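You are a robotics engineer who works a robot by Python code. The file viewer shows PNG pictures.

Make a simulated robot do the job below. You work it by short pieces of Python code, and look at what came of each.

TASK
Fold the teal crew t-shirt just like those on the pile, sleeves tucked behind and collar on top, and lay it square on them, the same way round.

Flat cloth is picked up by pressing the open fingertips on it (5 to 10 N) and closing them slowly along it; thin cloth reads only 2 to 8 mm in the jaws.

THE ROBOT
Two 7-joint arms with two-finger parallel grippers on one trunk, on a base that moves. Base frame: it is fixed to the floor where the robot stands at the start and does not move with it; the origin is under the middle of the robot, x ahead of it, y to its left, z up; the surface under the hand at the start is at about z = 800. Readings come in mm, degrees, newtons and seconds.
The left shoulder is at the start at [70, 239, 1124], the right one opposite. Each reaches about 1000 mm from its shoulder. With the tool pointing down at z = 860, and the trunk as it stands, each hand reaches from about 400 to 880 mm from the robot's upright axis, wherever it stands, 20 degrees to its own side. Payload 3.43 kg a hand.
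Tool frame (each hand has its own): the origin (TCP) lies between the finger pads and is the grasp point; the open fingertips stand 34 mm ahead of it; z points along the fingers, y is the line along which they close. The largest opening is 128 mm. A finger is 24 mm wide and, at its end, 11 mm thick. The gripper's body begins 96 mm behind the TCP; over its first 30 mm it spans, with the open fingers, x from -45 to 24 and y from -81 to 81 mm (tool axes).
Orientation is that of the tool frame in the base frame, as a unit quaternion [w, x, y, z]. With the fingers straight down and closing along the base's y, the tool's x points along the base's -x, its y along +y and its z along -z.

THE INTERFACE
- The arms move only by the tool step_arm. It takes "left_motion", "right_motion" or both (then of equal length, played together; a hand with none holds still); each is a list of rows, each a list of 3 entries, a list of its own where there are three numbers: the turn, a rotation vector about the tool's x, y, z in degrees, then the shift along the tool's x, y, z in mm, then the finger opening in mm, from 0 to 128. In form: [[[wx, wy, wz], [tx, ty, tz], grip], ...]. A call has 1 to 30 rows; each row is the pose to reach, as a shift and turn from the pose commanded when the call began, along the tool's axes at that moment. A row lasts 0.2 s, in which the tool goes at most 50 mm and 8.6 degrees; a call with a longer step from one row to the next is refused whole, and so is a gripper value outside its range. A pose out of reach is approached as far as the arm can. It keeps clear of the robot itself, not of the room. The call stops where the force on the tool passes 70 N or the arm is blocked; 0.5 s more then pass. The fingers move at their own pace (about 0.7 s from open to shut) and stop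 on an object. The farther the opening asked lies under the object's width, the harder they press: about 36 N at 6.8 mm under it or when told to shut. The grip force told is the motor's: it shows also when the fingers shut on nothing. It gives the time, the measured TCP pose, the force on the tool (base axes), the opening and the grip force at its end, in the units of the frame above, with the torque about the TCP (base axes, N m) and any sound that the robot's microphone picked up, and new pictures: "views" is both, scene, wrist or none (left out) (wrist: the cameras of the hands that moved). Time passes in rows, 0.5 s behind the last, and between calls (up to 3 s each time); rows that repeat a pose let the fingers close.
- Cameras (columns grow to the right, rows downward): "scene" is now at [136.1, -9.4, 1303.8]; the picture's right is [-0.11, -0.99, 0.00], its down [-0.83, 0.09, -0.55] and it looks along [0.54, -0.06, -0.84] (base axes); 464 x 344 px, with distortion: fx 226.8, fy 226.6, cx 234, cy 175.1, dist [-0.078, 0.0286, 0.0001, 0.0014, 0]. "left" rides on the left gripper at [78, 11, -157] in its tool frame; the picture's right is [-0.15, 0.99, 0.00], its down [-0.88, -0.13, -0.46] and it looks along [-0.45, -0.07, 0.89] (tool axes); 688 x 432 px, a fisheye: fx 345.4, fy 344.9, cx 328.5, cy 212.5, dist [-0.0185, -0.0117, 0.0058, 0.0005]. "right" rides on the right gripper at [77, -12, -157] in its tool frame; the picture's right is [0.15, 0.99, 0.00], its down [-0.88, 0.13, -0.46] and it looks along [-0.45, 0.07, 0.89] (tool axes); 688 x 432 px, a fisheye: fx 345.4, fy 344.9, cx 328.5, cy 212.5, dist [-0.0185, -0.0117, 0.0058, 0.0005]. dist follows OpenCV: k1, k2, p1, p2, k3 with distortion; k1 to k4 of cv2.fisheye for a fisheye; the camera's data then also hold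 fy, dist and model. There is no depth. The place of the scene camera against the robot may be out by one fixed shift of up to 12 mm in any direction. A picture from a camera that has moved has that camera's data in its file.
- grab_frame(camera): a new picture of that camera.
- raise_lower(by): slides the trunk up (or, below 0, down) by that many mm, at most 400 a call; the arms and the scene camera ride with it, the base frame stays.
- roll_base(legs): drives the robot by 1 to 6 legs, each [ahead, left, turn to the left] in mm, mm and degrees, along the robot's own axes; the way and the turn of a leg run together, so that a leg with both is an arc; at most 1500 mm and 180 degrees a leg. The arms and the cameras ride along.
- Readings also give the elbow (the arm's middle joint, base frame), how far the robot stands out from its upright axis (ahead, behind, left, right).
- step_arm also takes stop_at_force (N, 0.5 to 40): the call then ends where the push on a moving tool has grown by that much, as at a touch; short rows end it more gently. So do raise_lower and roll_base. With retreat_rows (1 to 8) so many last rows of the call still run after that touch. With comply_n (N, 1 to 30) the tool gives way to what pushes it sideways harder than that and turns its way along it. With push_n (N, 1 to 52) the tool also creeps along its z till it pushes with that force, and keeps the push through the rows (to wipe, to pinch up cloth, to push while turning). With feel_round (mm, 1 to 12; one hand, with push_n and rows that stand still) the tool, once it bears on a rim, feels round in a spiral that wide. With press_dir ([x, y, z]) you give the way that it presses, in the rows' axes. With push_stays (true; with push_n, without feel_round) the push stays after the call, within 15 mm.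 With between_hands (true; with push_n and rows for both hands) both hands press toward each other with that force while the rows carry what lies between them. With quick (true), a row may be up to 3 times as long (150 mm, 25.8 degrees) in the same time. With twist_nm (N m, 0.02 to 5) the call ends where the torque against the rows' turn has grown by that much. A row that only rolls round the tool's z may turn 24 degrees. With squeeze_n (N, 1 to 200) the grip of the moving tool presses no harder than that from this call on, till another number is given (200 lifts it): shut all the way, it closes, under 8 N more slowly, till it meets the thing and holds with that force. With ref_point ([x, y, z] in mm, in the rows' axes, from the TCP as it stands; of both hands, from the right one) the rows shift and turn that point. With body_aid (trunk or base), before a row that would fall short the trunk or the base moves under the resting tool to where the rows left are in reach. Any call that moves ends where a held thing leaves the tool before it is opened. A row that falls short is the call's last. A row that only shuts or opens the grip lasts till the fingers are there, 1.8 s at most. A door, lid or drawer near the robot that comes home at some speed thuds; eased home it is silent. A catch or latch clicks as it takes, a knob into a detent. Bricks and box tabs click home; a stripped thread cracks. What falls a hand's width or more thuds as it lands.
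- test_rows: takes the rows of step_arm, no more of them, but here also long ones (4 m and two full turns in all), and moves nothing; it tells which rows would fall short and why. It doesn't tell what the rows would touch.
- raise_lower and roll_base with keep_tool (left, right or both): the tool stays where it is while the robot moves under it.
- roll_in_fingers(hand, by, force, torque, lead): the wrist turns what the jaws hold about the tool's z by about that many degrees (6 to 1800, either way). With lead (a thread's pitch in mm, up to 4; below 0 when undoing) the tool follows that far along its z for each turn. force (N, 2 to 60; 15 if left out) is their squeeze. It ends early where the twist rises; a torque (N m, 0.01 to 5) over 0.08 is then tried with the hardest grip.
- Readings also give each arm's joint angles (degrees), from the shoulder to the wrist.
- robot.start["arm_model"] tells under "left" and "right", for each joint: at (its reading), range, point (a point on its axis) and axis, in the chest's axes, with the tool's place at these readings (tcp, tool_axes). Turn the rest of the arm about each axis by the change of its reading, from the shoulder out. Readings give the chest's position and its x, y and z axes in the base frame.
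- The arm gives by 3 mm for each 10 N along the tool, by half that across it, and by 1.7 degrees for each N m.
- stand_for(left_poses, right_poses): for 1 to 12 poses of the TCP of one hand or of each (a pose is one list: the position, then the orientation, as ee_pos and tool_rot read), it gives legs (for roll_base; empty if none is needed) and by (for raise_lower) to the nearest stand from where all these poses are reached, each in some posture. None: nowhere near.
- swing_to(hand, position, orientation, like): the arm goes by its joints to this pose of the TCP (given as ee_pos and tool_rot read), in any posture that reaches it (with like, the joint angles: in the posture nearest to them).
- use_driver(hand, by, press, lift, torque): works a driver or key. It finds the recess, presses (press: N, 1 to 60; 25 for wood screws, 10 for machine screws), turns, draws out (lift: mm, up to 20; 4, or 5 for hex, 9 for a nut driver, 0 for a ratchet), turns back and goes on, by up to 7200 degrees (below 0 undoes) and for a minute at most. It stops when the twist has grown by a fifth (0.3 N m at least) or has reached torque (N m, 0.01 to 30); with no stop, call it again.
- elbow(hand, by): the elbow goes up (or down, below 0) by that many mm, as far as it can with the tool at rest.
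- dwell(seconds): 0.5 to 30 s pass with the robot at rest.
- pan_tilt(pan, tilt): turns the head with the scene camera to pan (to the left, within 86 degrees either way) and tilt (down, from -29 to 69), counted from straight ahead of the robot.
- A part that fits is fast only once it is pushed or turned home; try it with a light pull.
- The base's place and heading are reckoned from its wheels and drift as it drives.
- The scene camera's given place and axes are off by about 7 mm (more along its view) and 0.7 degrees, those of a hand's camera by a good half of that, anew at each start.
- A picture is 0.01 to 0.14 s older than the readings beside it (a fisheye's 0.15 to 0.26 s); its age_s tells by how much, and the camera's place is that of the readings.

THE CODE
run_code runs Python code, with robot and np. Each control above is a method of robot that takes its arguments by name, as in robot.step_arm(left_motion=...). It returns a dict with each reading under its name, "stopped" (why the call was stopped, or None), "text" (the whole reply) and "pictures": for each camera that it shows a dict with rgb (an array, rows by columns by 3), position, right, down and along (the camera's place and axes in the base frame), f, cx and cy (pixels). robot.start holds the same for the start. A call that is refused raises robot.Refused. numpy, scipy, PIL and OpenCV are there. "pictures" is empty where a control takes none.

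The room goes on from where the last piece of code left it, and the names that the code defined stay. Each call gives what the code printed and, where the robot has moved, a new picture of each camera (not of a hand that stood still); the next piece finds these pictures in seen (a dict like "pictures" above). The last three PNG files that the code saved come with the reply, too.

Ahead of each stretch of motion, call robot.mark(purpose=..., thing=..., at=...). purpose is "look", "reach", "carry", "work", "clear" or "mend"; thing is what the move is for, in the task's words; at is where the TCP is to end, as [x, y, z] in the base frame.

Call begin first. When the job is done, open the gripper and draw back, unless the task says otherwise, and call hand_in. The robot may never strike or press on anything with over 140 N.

Request:
begin()

```text
The code runs in /workdir/runs/start0.
clock: 0.0
left_ee_pos: [665.4, 281.4, 1096.9]
left_tool_rot: [-0.001, 0.0, 1.0, 0.0]
left_ft_force: [0.0, 0.0, 0.0]
left_torque: [0.0, 0.0, 0.0]
left_gripper_width: 128.0
left_grasp_force: 0.0
left_joint angles: [117.9, 37.9, -104.3, 80.5, 110.8, -96.8, 41.1]
left_elbow: [390.0, 477.9, 1284.0]
right_ee_pos: [451.1, -263.4, 1054.3]
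right_tool_rot: [0.0, 0.0, 1.0, 0.0]
right_ft_force: [0.0, 0.0, 0.0]
right_torque: [0.0, 0.0, 0.0]
right_gripper_width: 128.0
right_grasp_force: 0.0
right_joint angles: [115.1, 54.9, -91.2, 126.1, -67.0, 96.9, -107.5]
right_elbow: [317.0, -571.0, 1239.0]
trunk travel left (down, up): [-604.0, 336.0]
robot x, y, heading: [-1.6, 0.5, 0.2]
stands out: [720.0, 300.0, 560.0, 640.0]
chest position: [4.5, -0.2, 1123.4]
chest axes: [[1.0, 0.0, -0.004], [0.0, 1.0, 0.0002], [0.004, -0.0002, 1.0]]
head pan, tilt: [-6.5, 56.7]
at 0 s; pictures: scene, right, left
```

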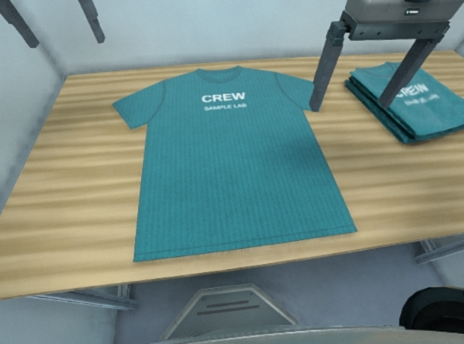

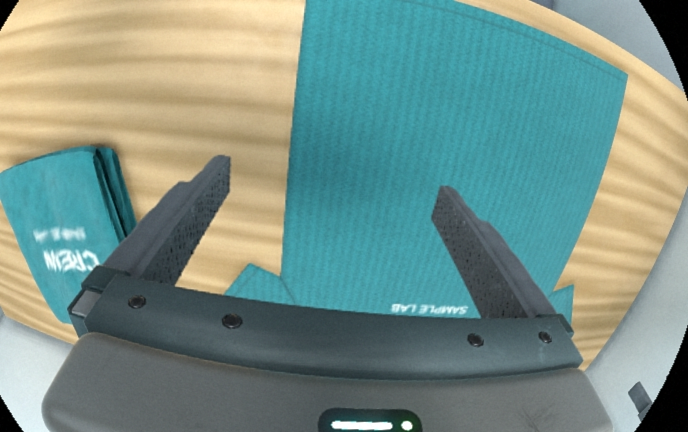

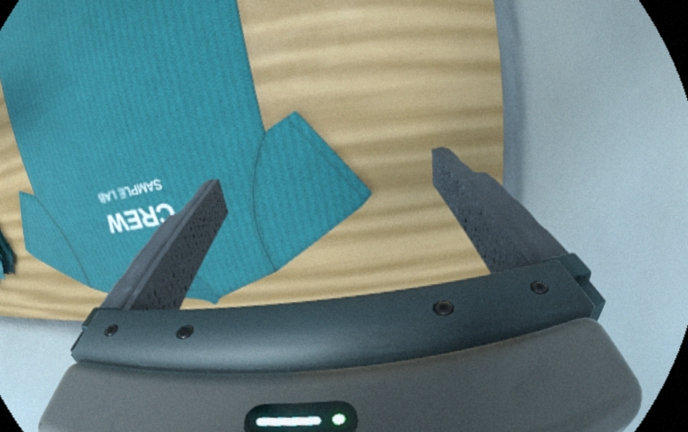

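```python
import cv2, numpy as np
from PIL import Image
print(robot.start.keys())
P=robot.start['pictures']
for k,v in P.items():
    print(k,{a:(b if a!='rgb' else b.shape) for a,b in v.items()})
def save(name,rgb,s=2):
    Image.fromarray(cv2.resize(rgb,None,fx=s,fy=s,interpolation=cv2.INTER_CUBIC)).save(name)
save('s.png',P['scene']['rgb'],3)
save('r.png',P['right']['rgb'],2)
save('l.png',P['left']['rgb'],2)
print(robot.start['arm_model'])
print(robot.start['text'])
```

```text
dict_keys(['stopped', 'text', 'clock', 'left_ee_pos', 'left_tool_rot', 'left_ft_force', 'left_torque', 'left_gripper_width', 'left_grasp_force', 'left_joint angles', 'left_elbow', 'right_ee_pos', 'right_tool_rot', 'right_ft_force', 'right_torque', 'right_gripper_width', 'right_grasp_force', 'right_joint angles', 'right_elbow', 'trunk travel left (down, up)', 'robot x, y, heading', 'stands out', 'chest position', 'chest axes', 'head pan, tilt', 'pictures', 'arm_model'])
scene {'position': array([ 136.1,   -9.4, 1303.8]), 'right': array([-1.130e-01, -9.936e-01,  2.000e-04]), 'down': array([-0.8324,  0.0946, -0.5461]), 'along': array([ 0.5426, -0.0619, -0.8377]), 'f': 226.8, 'cx': 234.0, 'cy': 175.1, 'fy': 226.6, 'dist': array([-0.078 ,  0.0286,  0.0001,  0.0014,  0.    ]), 'model': 'radial', 'age_s': 0.048, 'rgb': (344, 464, 3)}
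right {'position': array([ 373.7, -275.1, 1210.4]), 'right': array([-0.1478,  0.989 ,  0.0016]), 'down': array([0.8807, 0.1308, 0.4554]), 'along': array([ 0.4502,  0.0688, -0.8903]), 'f': 345.4, 'cx': 328.5, 'cy': 212.5, 'fy': 344.9, 'dist': array([-0.0185, -0.0117,  0.0058,  0.0005]), 'model': 'fisheye', 'age_s': 0.219, 'rgb': (432, 688, 3)}
left {'position': array([ 587. ,  293.1, 1253.5]), 'right': array([1.440e-01, 9.896e-01, 7.000e-04]), 'down': array([ 0.8813, -0.1286,  0.4548]), 'along': array([ 0.45  , -0.0648, -0.8906]), 'f': 345.4, 'cx': 328.5, 'cy': 212.5, 'fy': 344.9, 'dist': array([-0.0185, -0.0117,  0.0058,  0.0005]), 'model': 'fisheye', 'age_s': 0.227, 'rgb': (432, 688, 3)}
{'left': {'at': [117.89, 37.89, -104.29, 80.52, 110.81, -96.78, 41.14], 'range': [[-66.0, 170.0], [-23.0, 147.0], [-147.0, 147.0], [2.0, 144.0], [-164.0, 164.0], [-115.0, 115.0], [-172.0, 172.0]], 'point': [[65.5, 163.5, 0.6], [65.5, 239.7, 0.6], [155.0, 318.6, 48.3], [384.6, 477.9, 161.9], [484.1, 431.4, 186.8], [655.1, 282.0, 215.0], [655.5, 281.9, 160.0]], 'axis': [[0.0, -1.0, 0.0002], [-0.4713, 0.0002, 0.882], [-0.696, -0.6143, -0.3718], [0.323, 0.1946, -0.9262], [-0.7472, 0.6531, -0.1233], [-0.6577, -0.7533, -0.004], [-0.0066, 0.0005, 1.0]], 'slides': [False, False, False, False, False, False, False], 'tcp': [656.7, 281.8, -21.0], 'tool_axes': [[-1.0, -0.0002, -0.0066], [-0.0002, 1.0, -0.0005], [0.0066, -0.0005, -1.0]]}, 'right': {'at': [115.12, 54.94, -91.22, 126.13, -67.01, 96.89, -107.51], 'range': [[-66.0, 170.0], [-23.0, 147.0], [-147.0, 147.0], [2.0, 144.0], [-164.0, 164.0], [-115.0, 115.0], [-172.0, 172.0]], 'point': [[65.5, -163.0, 0.7], [65.5, -239.2, 0.7], [132.2, -344.4, 32.3], [312.4, -571.1, 116.9], [372.6, -479.7, 142.9], [441.0, -263.0, 170.9], [441.4, -263.0, 115.9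]], 'axis': [[0.0, -1.0, 0.0002], [0.4281, -0.0002, -0.9037], [0.5191, -0.8185, 0.2461], [-0.4123, 0.0124, 0.911], [0.2987, 0.9465, 0.1223], [-0.9534, 0.3017, -0.0068], [0.0073, 0.0003, -1.0]], 'slides': [False, False, False, False, False, False, False], 'tcp': [442.7, -263.0, -65.1], 'tool_axes': [[-1.0, 0.0009, -0.0073], [0.0009, 1.0, 0.0003], [0.0073, 0.0003, -1.0]]}}
clock: 0.0
left_ee_pos: [665.4, 281.4, 1096.9]
left_tool_rot: [-0.001, 0.0, 1.0, 0.0]
left_ft_force: [0.0, 0.0, 0.0]
left_torque: [0.0, 0.0, 0.0]
left_gripper_width: 128.0
left_grasp_force: 0.0
left_joint angles: [117.9, 37.9, -104.3, 80.5, 110.8, -96.8, 41.1]
left_elbow: [390.0, 477.9, 1284.0]
right_ee_pos: [451.1, -263.4, 1054.3]
right_tool_rot: [0.0, 0.0, 1.0, 0.0]
right_ft_force: [0.0, 0.0, 0.0]
right_torque: [0.0, 0.0, 0.0]
right_gripper_width: 128.0
right_grasp_force: 0.0
right_joint angles: [115.1, 54.9, -91.2, 126.1, -67.0, 96.9, -107.5]
right_elbow: [317.0, -571.0, 1239.0]
trunk travel left (down, up): [-604.0, 336.0]
robot x, y, heading: [-1.6, 0.5, 0.2]
stands out: [720.0, 300.0, 560.0, 640.0]
chest position: [4.5, -0.2, 1123.4]
chest axes: [[1.0, 0.0, -0.004], [0.0, 1.0, 0.0002], [0.004, -0.0002, 1.0]]
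head pan, tilt: [-6.5, 56.7]
at 0 s; pictures: s.png, r.png, l.png
```

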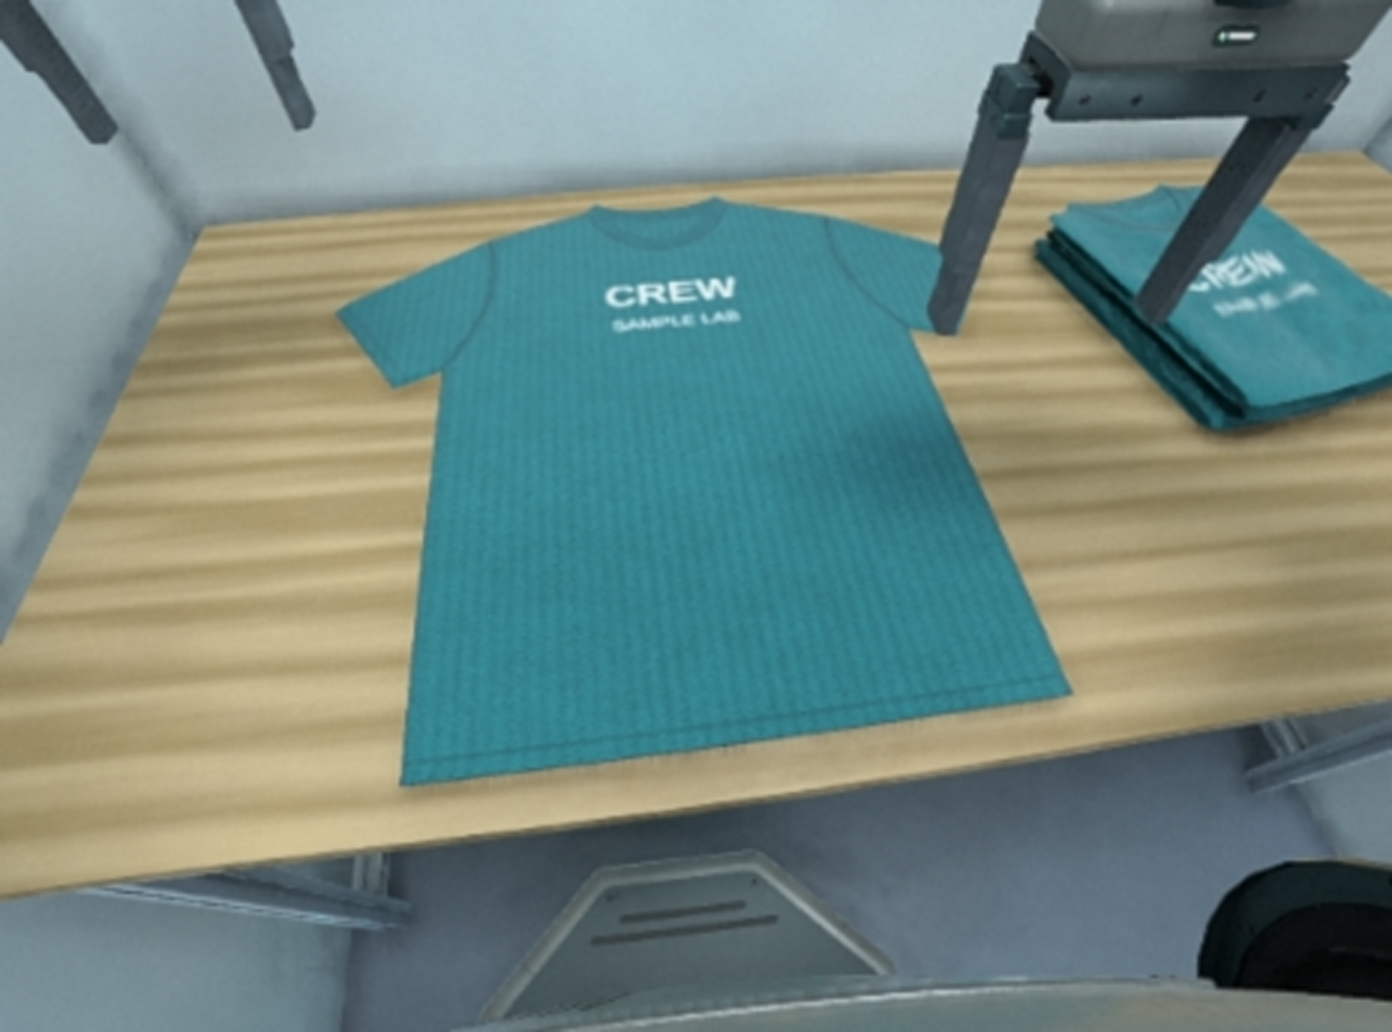

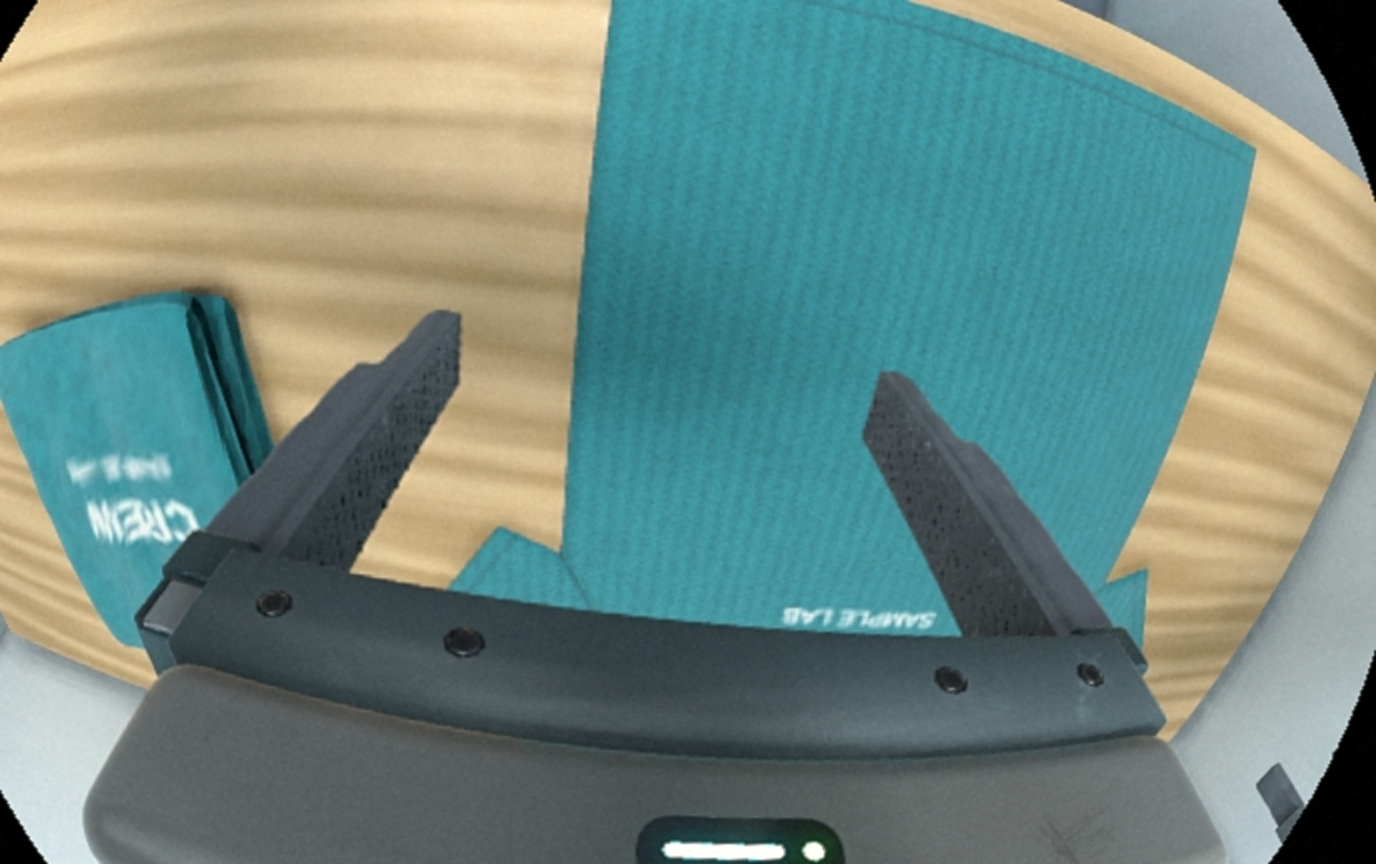

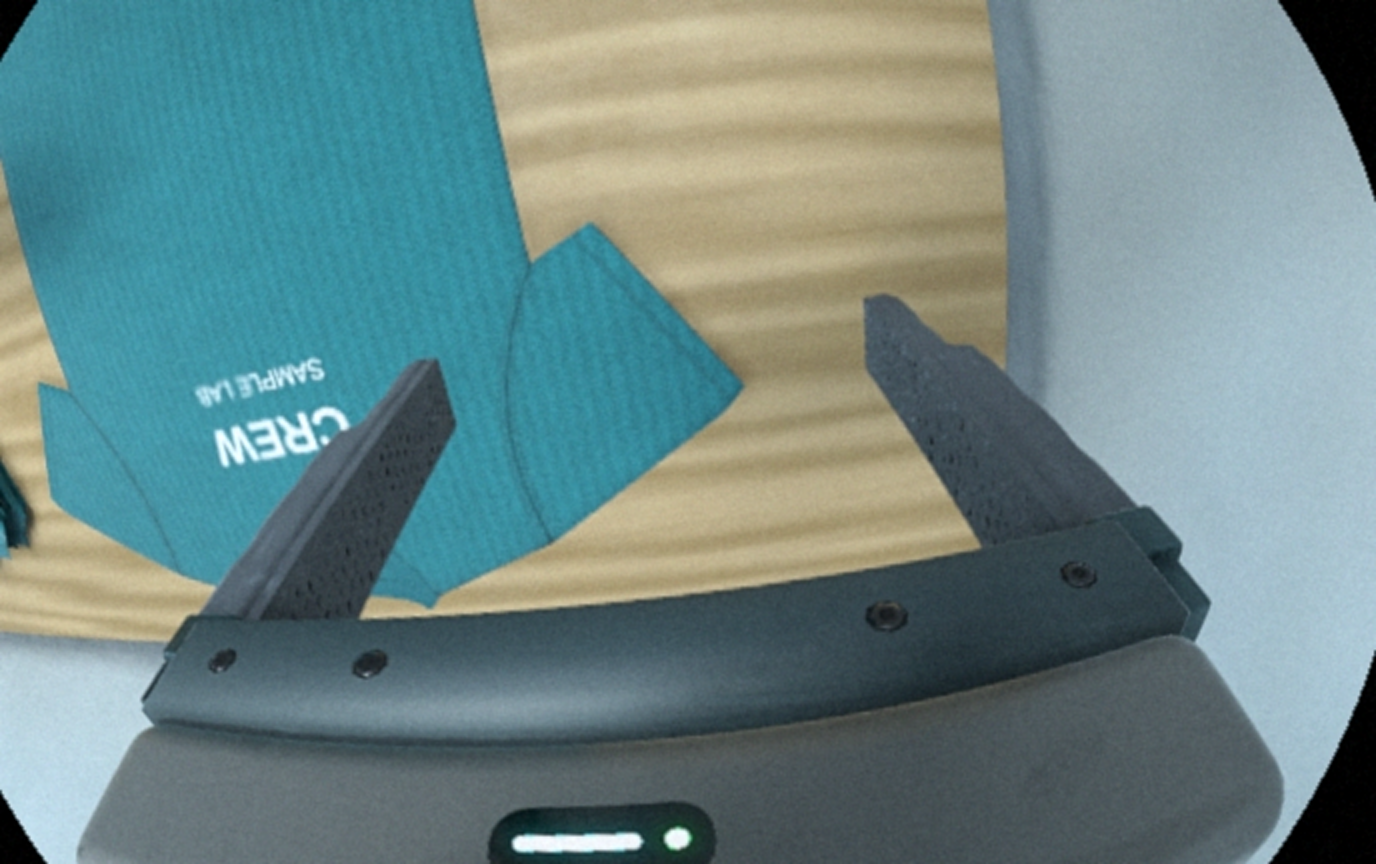

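```python
def proj(c,X):
    X=np.asarray(X,float); d=X-c['position']
    x=d@c['right'];y=d@c['down'];z=d@c['along']
    k=c['dist']
    if c['model']=='fisheye':
        r=np.hypot(x,y);th=np.arctan2(r,z)
        td=th*(1+k[0]*th**2+k[1]*th**4+k[2]*th**6+k[3]*th**8)
        s=td/np.maximum(r,1e-9)
        u=c['f']*x*s+c['cx'];v=c['fy']*y*s+c['cy']
        bad=th>1.45
    else:
        a=x/z;b=y/z;r2=a*a+b*b
        q=1+k[0]*r2+k[1]*r2**2+k[4]*r2**3
        u=c['f']*(a*q+2*k[2]*a*b+k[3]*(r2+2*a*a))+c['cx']
        v=c['fy']*(b*q+k[2]*(r2+2*b*b)+2*k[3]*a*b)+c['cy']
        bad=(z<=0)|(r2>3)
    u=np.where(bad,-1e4,u);v=np.where(bad,-1e4,v)
    return np.stack([u,v],-1)
def ray(c,u,v):
    K=np.array([[c['f'],0,c['cx']],[0,c['fy'],c['cy']],[0,0,1.]])
    p=np.array([[[u,v]]],float)
    if c['model']=='fisheye': n=cv2.fisheye.undistortPoints(p,K,np.array(c['dist'],float))
    else: n=cv2.undistortPointsIter(p,K,np.array(c['dist'],float),None,None,(3,50,1e-9)) if hasattr(cv2,'undistortPointsIter') else cv2.undistortPoints(p,K,np.array(c['dist'],float))
    a,b=n[0,0]
    d=a*c['right']+b*c['down']+c['along']
    return d/np.linalg.norm(d)
def unp(c,u,v,z=800):
    d=ray(c,u,v);return c['position']+d*(z-c['position'][2])/d[2]
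def tri(obs):
    A=np.zeros((3,3));b=np.zeros(3)
    for c,u,v in obs:
        d=ray(c,u,v);M=np.eye(3)-np.outer(d,d);A+=M;b+=M@c['position']
    X=np.linalg.solve(A,b)
    return X,[np.round(proj(c,X)-[u,v],1) for c,u,v in obs]
def top(c,z=800,xr=(150,1100),yr=(-950,650),s=1.0,grid=100,name=None):
    xs=np.arange(xr[1],xr[0],-1/s);ys=np.arange(yr[1],yr[0],-1/s)
    Y,X=np.meshgrid(ys,xs)
    uv=proj(c,np.stack([X,Y,np.full_like(X,z)],-1)).astype(np.float32)
    im=cv2.remap(c['rgb'],uv[...,0],uv[...,1],cv2.INTER_CUBIC).copy()
    if grid:
        ov=im.copy()
        for x in range(int(np.ceil(xr[0]/grid))*grid,xr[1],grid):
            r=int(round((xr[1]-x)*s));cv2.line(ov,(0,r),(im.shape[1],r),(255,255,0),1);cv2.putText(im,str(x),(2,r-2),0,0.45,(255,0,0),1);cv2.putText(ov,str(x),(2,r-2),0,0.45,(255,0,0),1)
        for y in range(int(np.ceil(yr[0]/grid))*grid,yr[1],grid):
            q=int(round((yr[1]-y)*s));cv2.line(ov,(q,0),(q,im.shape[0]),(255,255,0),1);cv2.putText(im,str(y),(q+2,12),0,0.45,(255,0,0),1);cv2.putText(ov,str(y),(q+2,12),0,0.45,(255,0,0),1)
        im=cv2.addWeighted(im,0.65,ov,0.35,0)
    if name: Image.fromarray(im).save(name)
    return im
for k in P: top(P[k],name='t_'+k+'.png',s=0.9)
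S,R,L=P['scene'],P['right'],P['left']
def px(p,s): return ((p[0]+.5)/s-.5,(p[1]+.5)/s-.5)
for n,obs in {'Larmpit':[(S,*px((441,373),3)),(L,*px((530,265),2)),(R,*px((1108,584),2))],
 'Lsleevelow':[(S,*px((394,387),3)),(L,*px((592,222),2)),(R,*px((1147,569),2))],
 'Lsleevetop':[(S,*px((336,315),3)),(L,*px((745,386),2))],
 'Lhem':[(S,*px((401,786),3)),(R,*px((1256,150),2))],
 'Rarmpit':[(S,*px((911,329),3)),(L,*px((70,391),2)),(R,*px((562,553),2))],
 'Rsllow':[(L,*px((38,381),2)),(R,*px((500,526),2))],
 'Lneck':[(S,*px((594,206),3)),(L,*px((433,608),2))]}.items():
    print(n,*tri(obs),[np.round(unp(*o)) for o in obs])
```

```text
Larmpit [679.60819108 197.97365318 807.74599674] [array([ 1.8, -0.7]), array([ 2.7, -1.5]), array([ 1. , -0.1])] [array([686., 207., 800.]), array([683., 192., 800.]), array([686., 204., 800.])]
Lsleevelow [659.71491997 242.94168742 809.49268525] [array([2. , 0.2]), array([2.2, 0.2]), array([1.8, 0.1])] [array([671., 254., 800.]), array([660., 239., 800.]), array([666., 249., 800.])]
Lsleevetop [785.32550735 329.16632915 812.53954761] [array([ 0.9, -0.7]), array([ 1.9, -1.9])] [array([799., 340., 800.]), array([794., 327., 800.])]
Lhem [267.54725991 200.8873396  787.30140574] [array([0., 0.]), array([0., 0.])] [array([264., 196., 800.]), array([271., 187., 800.])]
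Rarmpit [ 692.89098888 -300.18753506  805.04252451] [array([-0.7, -0.5]), array([-0.2, -0.4]), array([-1.2, -1. ])] [array([ 696., -305.,  800.]), array([ 695., -307.,  800.]), array([ 699., -299.,  800.])]
Rsllow [ 672.75485843 -344.4346063   810.42314462] [array([-0.1,  0.3]), array([ 0.2, -0.4])] [array([ 674., -359.,  800.]), array([ 681., -347.,  800.])]
Lneck [961.58080684  37.02394672 811.13605133] [array([ 0.2, -0.5]), array([ 0.5, -0.9])] [array([977.,  39., 800.]), array([973.,  29., 800.])]
at 0 s; pictures: t_scene.png, t_right.png, t_left.png
```

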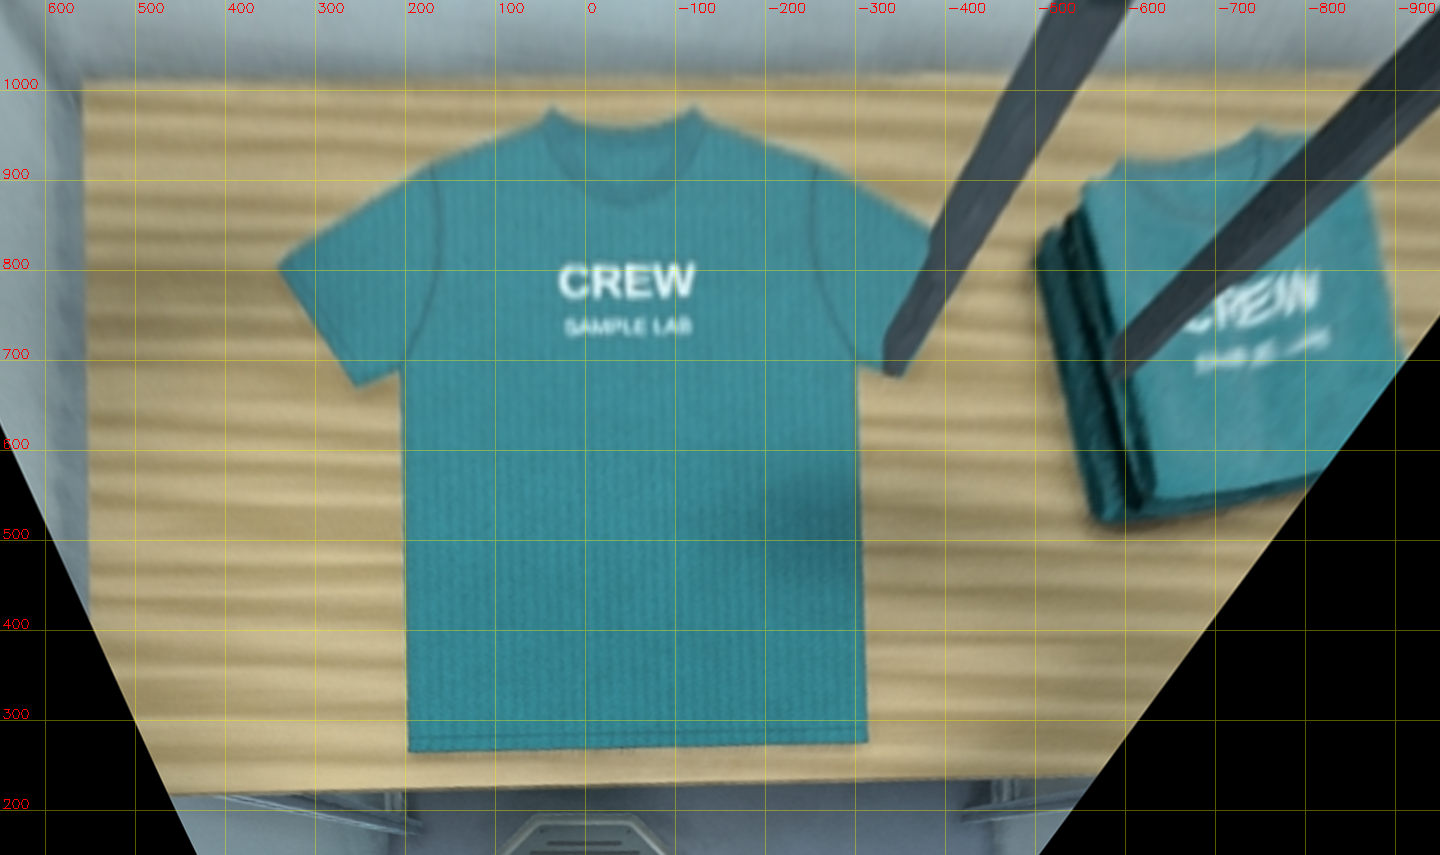

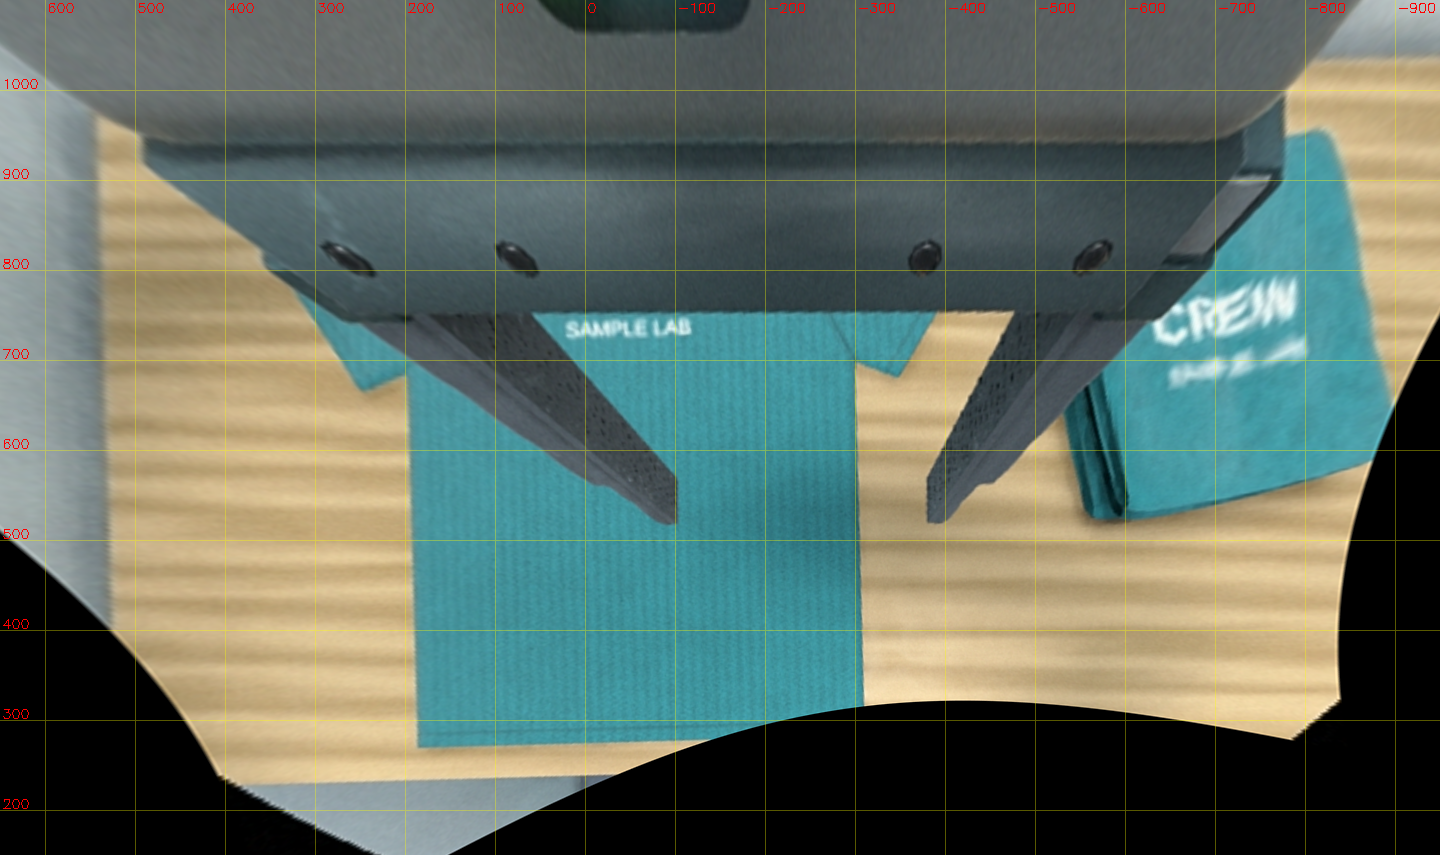

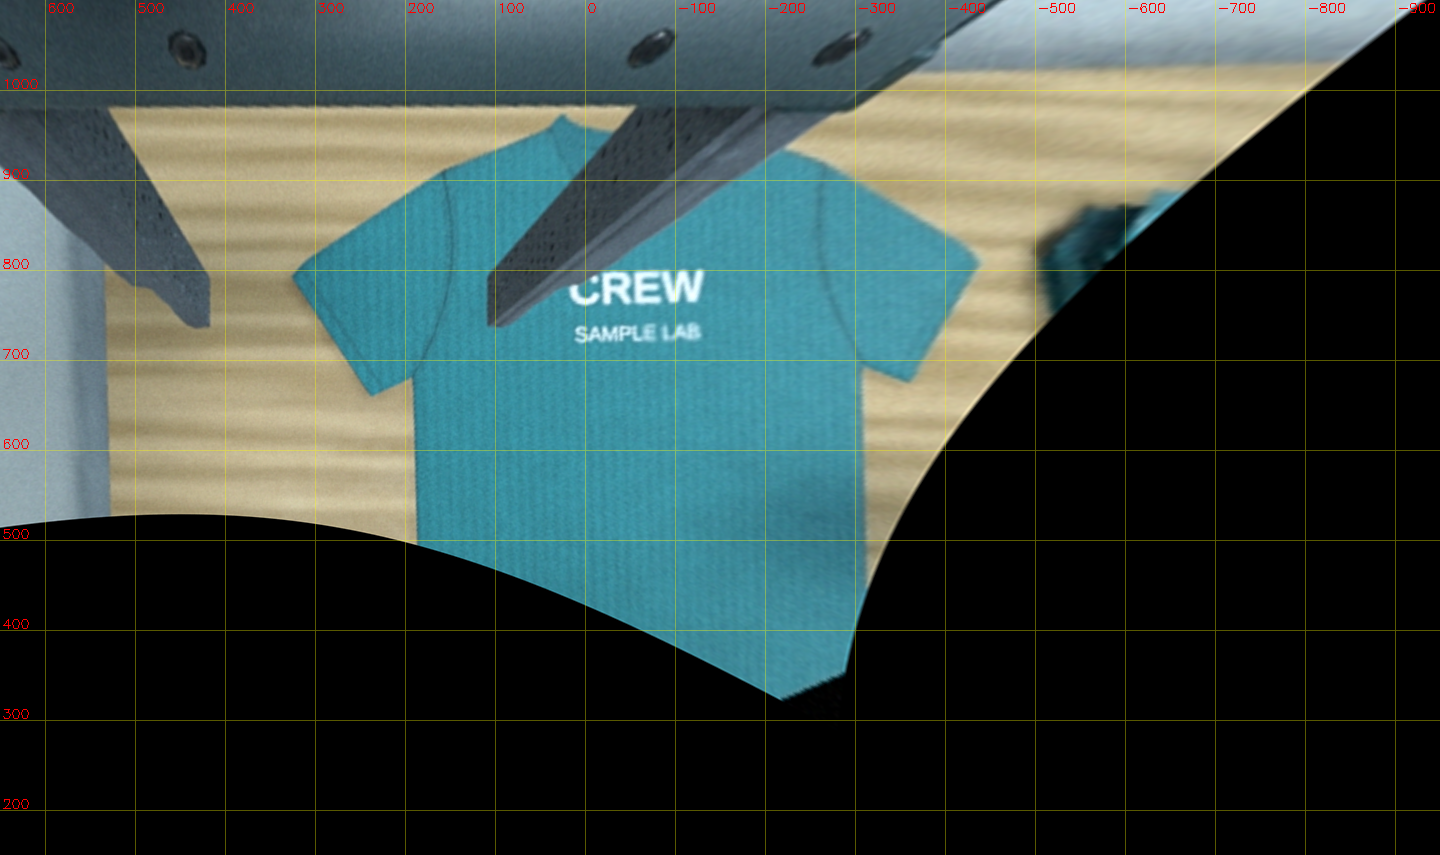

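```python
import os
print(os.cpu_count())
def avg(cam,n=6):
    fr=[robot.grab_frame(camera=cam)['pictures'][cam] for _ in range(n)]
    c=dict(fr[-1]);c['rgb']=np.mean([f['rgb'].astype(float) for f in fr],0).round().astype(np.uint8);return c
S0=avg('scene');R0=avg('right');L0=avg('left')
robot.mark(purpose='look',thing='pile of folded shirts',at=[451,-263,1054])
r=robot.pan_tilt(pan=-42,tilt=45)
S1=avg('scene')
save('s.png',S1['rgb'],3)
save('r.png',R0['rgb'][120:360,0:220],5)
print(r['text'])
```

```text
2
clock: 1.4
left_ee_pos: [665.7, 281.2, 1097.0]
left_tool_rot: [-0.001, 0.0, 1.0, 0.0]
left_ft_force: [0.1, 0.0, -0.2]
left_torque: [0.0, 0.02, 0.0]
left_gripper_width: 128.0
left_grasp_force: 0.0
left_joint angles: [117.9, 37.8, -104.3, 80.4, 110.8, -96.8, 41.1]
left_elbow: [390.0, 477.0, 1284.0]
right_ee_pos: [451.3, -263.6, 1054.4]
right_tool_rot: [-0.001, 0.001, 1.0, 0.001]
right_ft_force: [0.1, -0.2, -0.1]
right_torque: [0.04, 0.01, 0.0]
right_gripper_width: 128.0
right_grasp_force: 0.1
right_joint angles: [115.1, 54.9, -91.2, 126.0, -67.0, 96.9, -107.6]
right_elbow: [317.0, -571.0, 1239.0]
trunk travel left (down, up): [-604.0, 336.0]
robot x, y, heading: [-1.6, 0.5, 0.2]
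stands out: [720.0, 300.0, 560.0, 640.0]
chest position: [4.5, -0.3, 1123.4]
chest axes: [[1.0, 0.0, -0.004], [0.0, 1.0, 0.0002], [0.004, -0.0002, 1.0]]
head pan, tilt: [-42.0, 45.1]
at 1 s; pictures: scene, s.png, r.png
```

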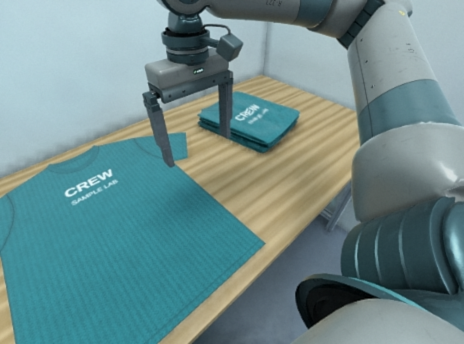

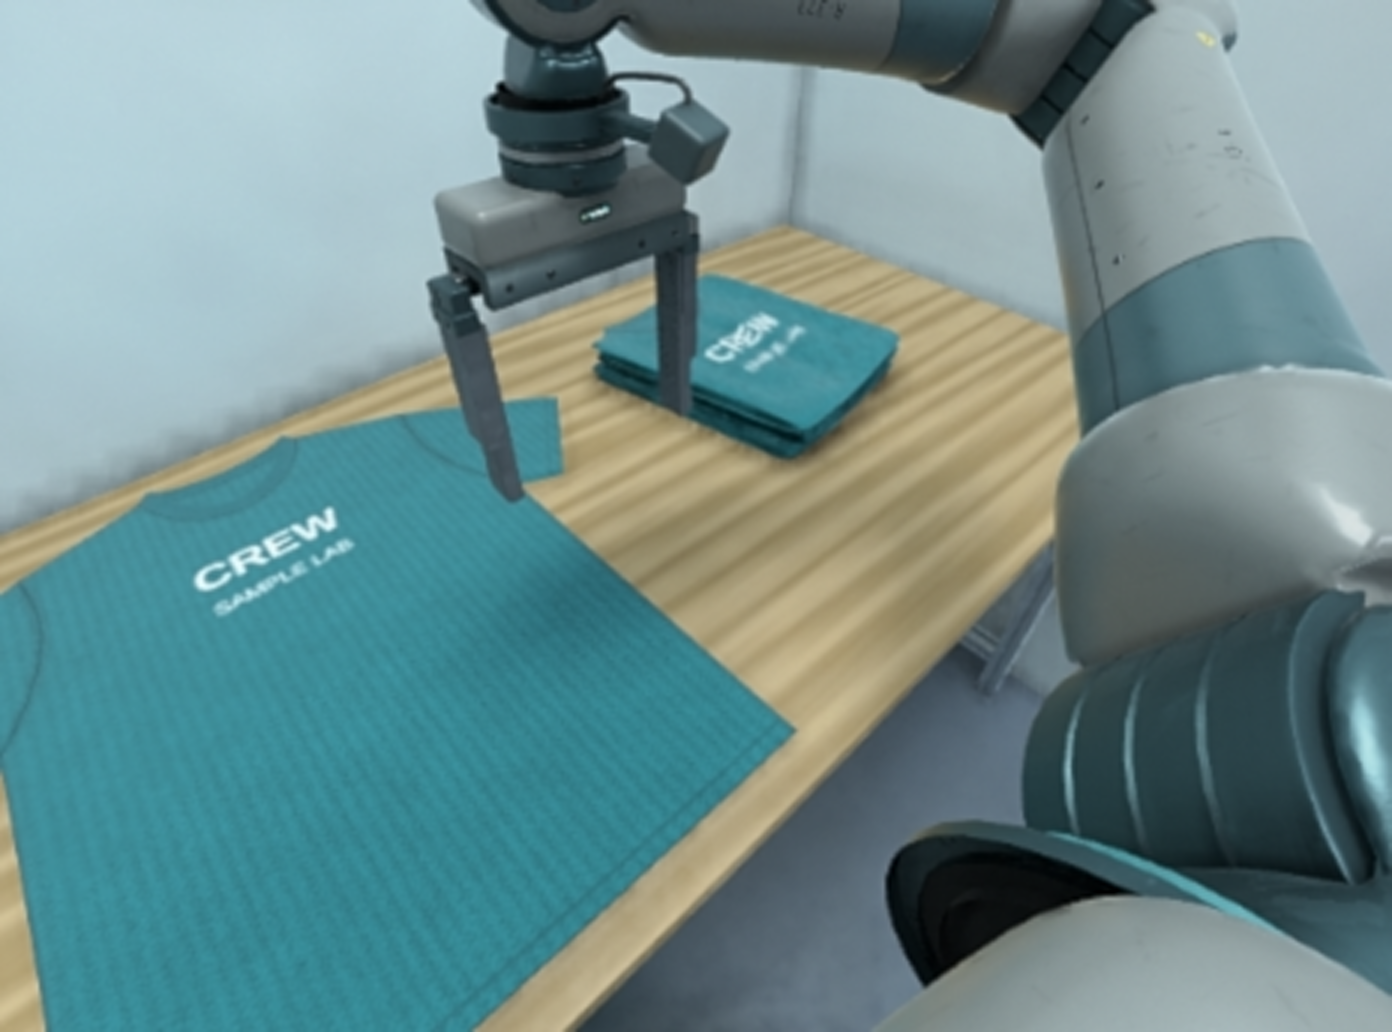

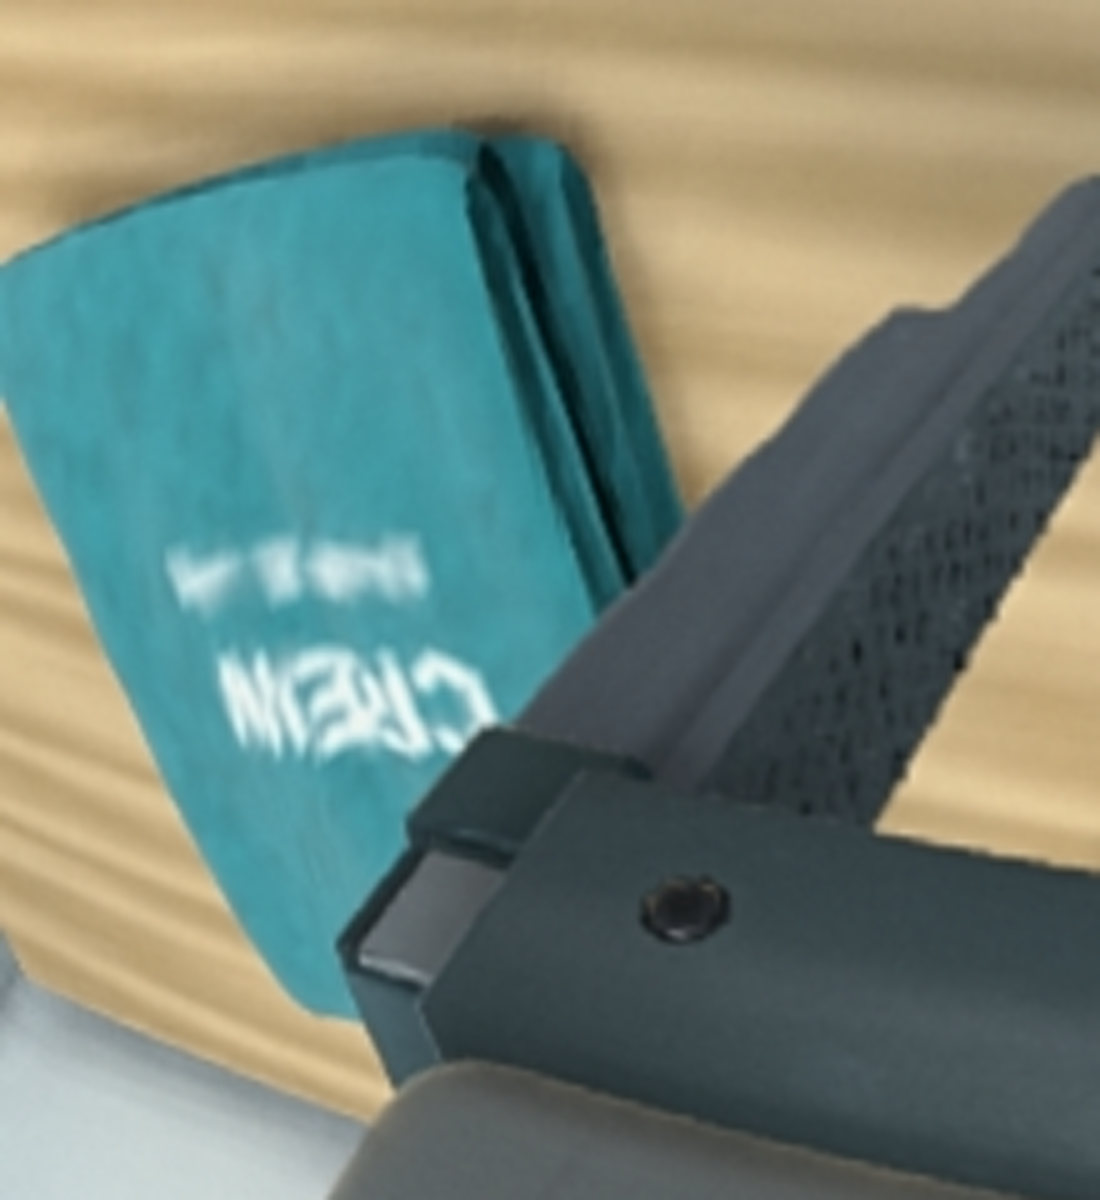

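```python
ims=[]
for c in (S0,S1,R0):
    ims.append(top(c,z=850,xr=(420,950),yr=(-900,-400),s=1.0,grid=50))
Image.fromarray(np.hstack(ims)).save('a.png')
save('b.png',S1['rgb'][80:165,190:310],10)
save('c.png',S0['rgb'][50:155,335:464],9)
print('feet',unp(S0,136,306,0),unp(S0,416,260,0),unp(S1,329,230,0))
print('base front',[np.round(unp(S0,250,284,z)) for z in (200,300,400)],[np.round(unp(S0,200,290,z)) for z in (200,300,400)])
print('table corner',unp(S1,263,75),unp(S0,68,76))
```

```text
feet [242.01996395 484.03658242   0.        ] [  287.41558068 -1072.2735337      0.        ] [  287.01474284 -1070.221162       0.        ]
base front [array([264., -96., 200.]), array([252., -88., 300.]), array([240., -80., 400.])] [array([263., 128., 200.]), array([252., 116., 300.]), array([240., 103., 400.])]
table corner [ 1017.24646203 -1098.49510854   800.        ] [1003.5030084   555.40407366  800.        ]
at 1 s; pictures: a.png, b.png, c.png
```

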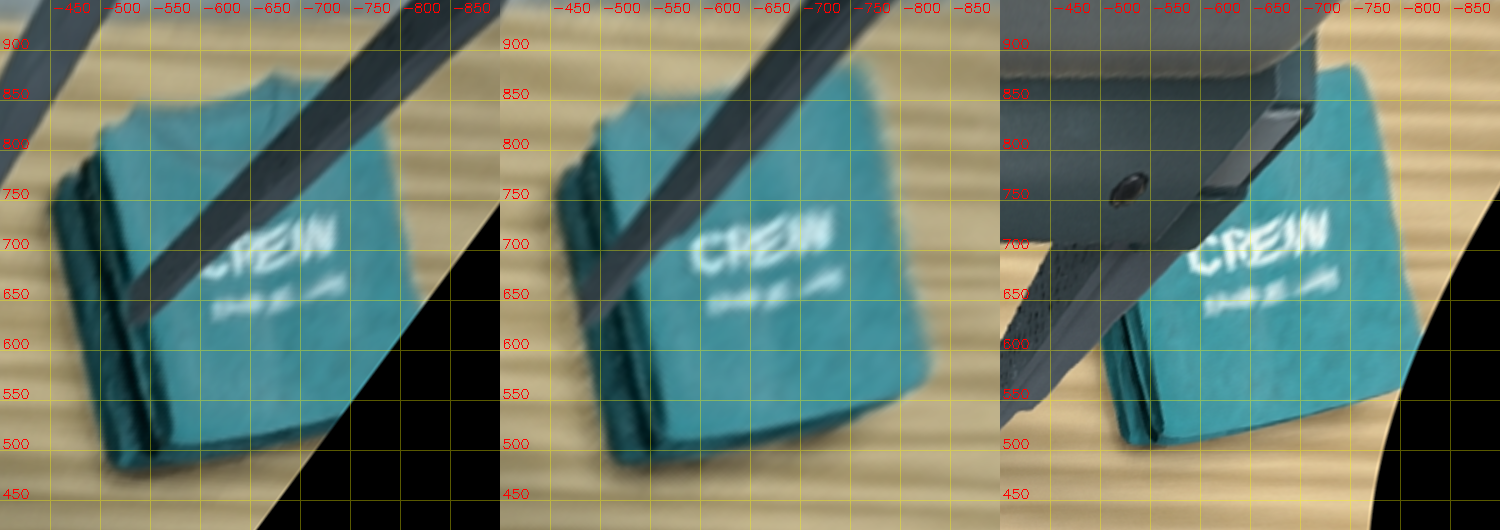

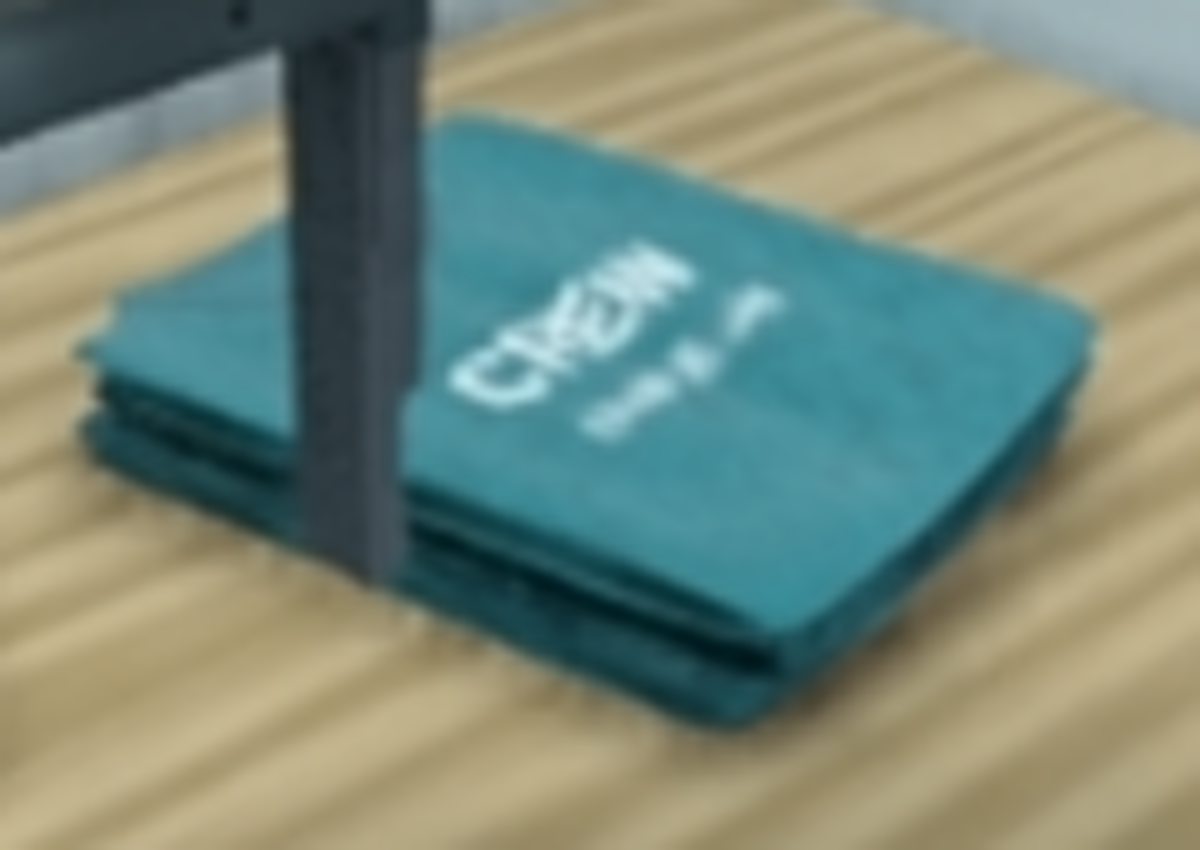

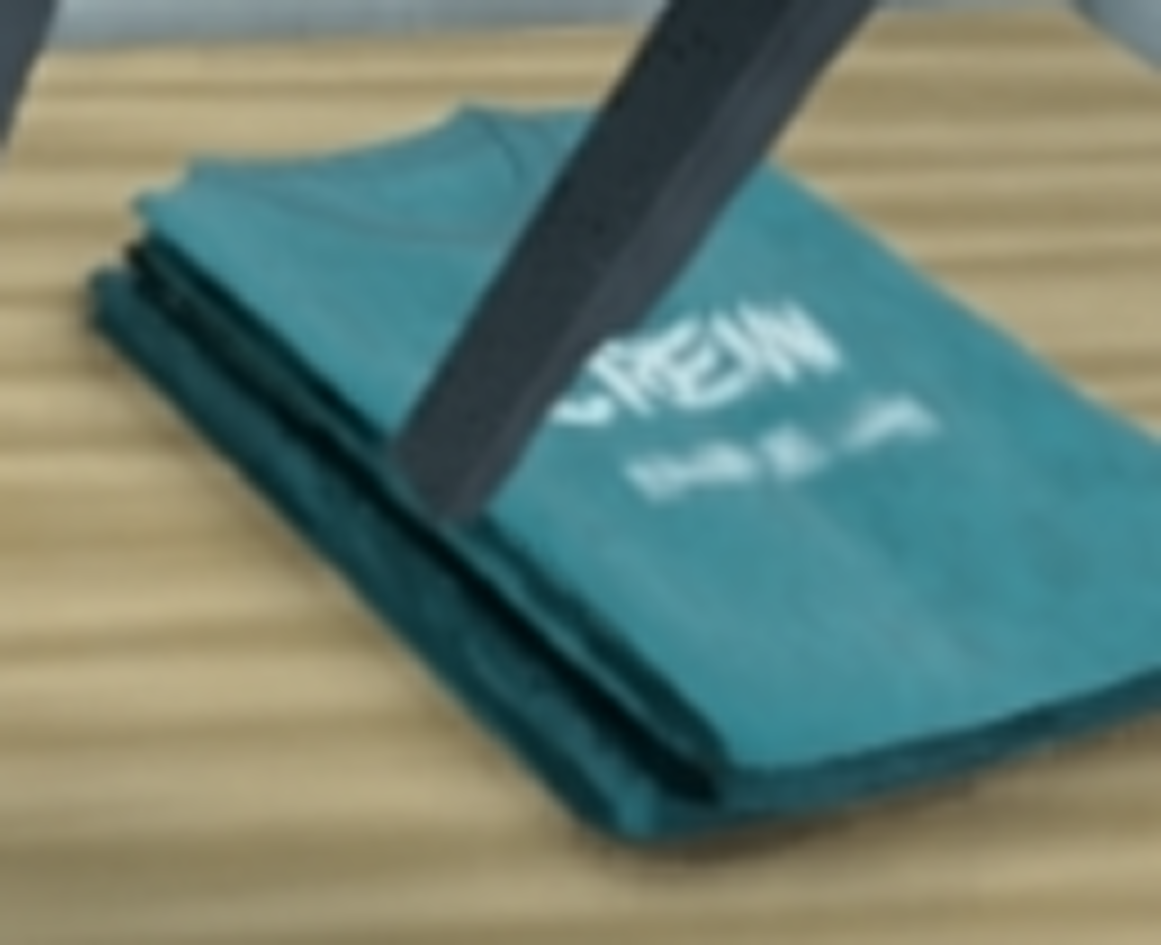

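```python
from scipy.spatial.transform import Rotation as Rot
def q2R(q): return Rot.from_quat([q[1],q[2],q[3],q[0]])
def R2q(Rr):
    q=Rr.as_quat();return [float(q[3]),float(q[0]),float(q[1]),float(q[2])]
DOWN=q2R([0,0,1,0])
def ori(yaw=0,fwd=0,side=0):
    # fwd>0: fingers point to +x ; side>0: fingers point to +y (before yaw)
    return Rot.from_euler('z',yaw,degrees=True)*Rot.from_euler('x',side,degrees=True)*Rot.from_euler('y',-fwd,degrees=True)*DOWN
st=r
def pose(h,s=None):
    s=s or st
    return np.array(s[h+'_ee_pos'],float),q2R(s[h+'_tool_rot'])
def mkrows(p0,R0,path):
    return [[[float(v) for v in (R0.inv()*Rr).as_rotvec(degrees=True)],[float(v) for v in R0.inv().apply(np.array(p)-p0)],float(g)] for p,Rr,g in path]
def tip2tcp(tip,Rr): return np.array(tip,float)-Rr.apply([0,0,34.])
def virt(path,stand,dz=0):
    bx,by,ps=stand;Z=Rot.from_euler('z',-ps,degrees=True)
    return [(Z.apply(np.array(p)-[bx,by,dz]),Z*Rr,g) for p,Rr,g in path]
for z in (800,805):
  print(z)
  for n,obs in {'Larm':[(S,*px((441,373),3)),(L,*px((530,265),2)),(R,*px((1108,584),2))],'Rarm':[(S,*px((911,329),3)),(L,*px((70,391),2)),(R,*px((562,553),2))],'Lhem':[(S,*px((401,786),3)),(R,*px((1256,150),2))],'Rhem':[(S,*px((1073,693),3))],'Lneck':[(S,*px((594,206),3)),(L,*px((433,608),2))],'Rneck':[(S,*px((717,197),3))],'Lsh':[(S,*px((493,240),3)),(L,*px((553,543),2))],'Rsh':[(S,*px((829,216),3)),(L,*px((178,571),2))]}.items():
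    print(n,[np.round(unp(*o,z=z)[:2]) for o in obs])
def foldpath(x,y,sg,fwd,tops,ends,H=220):
    out=[]
    for (dy,h,sd) in [(0,60,0),(0,0,0),(-60,90,tops*.4),(-H+30,H,tops),(-100,110,(tops+ends)/2),(0,10,ends)]:
        Rr=ori(0,fwd,-sg*sd);out.append((tip2tcp([x,y+sg*dy,802+h],Rr),Rr,10))
    return out
t=robot.test_rows(left_motion=mkrows(*pose('left'),virt(foldpath(305,80,1,0,30,35),(0,-130,45))),right_motion=mkrows(*pose('right'),virt(foldpath(900,90,1,10,0,20),(0,-130,45))))
print(t)
print(robot.stand_for(left_poses=[list(map(float,p))+R2q(Rr) for p,Rr,g in foldpath(305,80,1,0,30,35)],right_poses=[list(map(float,p))+R2q(Rr) for p,Rr,g in foldpath(900,90,1,10,0,20)]))
```

```text
800
Larm [array([686., 207.]), array([683., 192.]), array([686., 204.])]
Rarm [array([ 696., -305.]), array([ 695., -307.]), array([ 699., -299.])]
Lhem [array([264., 196.]), array([271., 187.])]
Rhem [array([ 276., -315.])]
Lneck [array([977.,  39.]), array([973.,  29.])]
Rneck [array([ 979., -124.])]
Lsh [array([919., 167.]), array([911., 159.])]
Rsh [array([ 919., -262.]), array([ 914., -267.])]
805
Larm [array([680., 204.]), array([682., 193.]), array([682., 198.])]
Rarm [array([ 690., -302.]), array([ 694., -300.]), array([ 695., -298.])]
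Lhem [array([263., 194.]), array([272., 181.])]
Rhem [array([ 275., -312.])]
Lneck [array([969.,  38.]), array([969.,  32.])]
Rneck [array([ 970., -123.])]
Lsh [array([911., 165.]), array([908., 161.])]
Rsh [array([ 912., -259.]), array([ 911., -261.])]
{'stopped': None, 'text': 'every row is in reach', 'every row is in reach': '', 'pictures': {}}
{'stopped': None, 'text': 'legs: [[75.0, -150.0, 0.0], [0.0, 0.0, 60.0]]\nby: 100.0', 'legs': [[75.0, -150.0, 0.0], [0.0, 0.0, 60.0]], 'by': 100.0, 'pictures': {}}
at 1 s; pictures: scene
```

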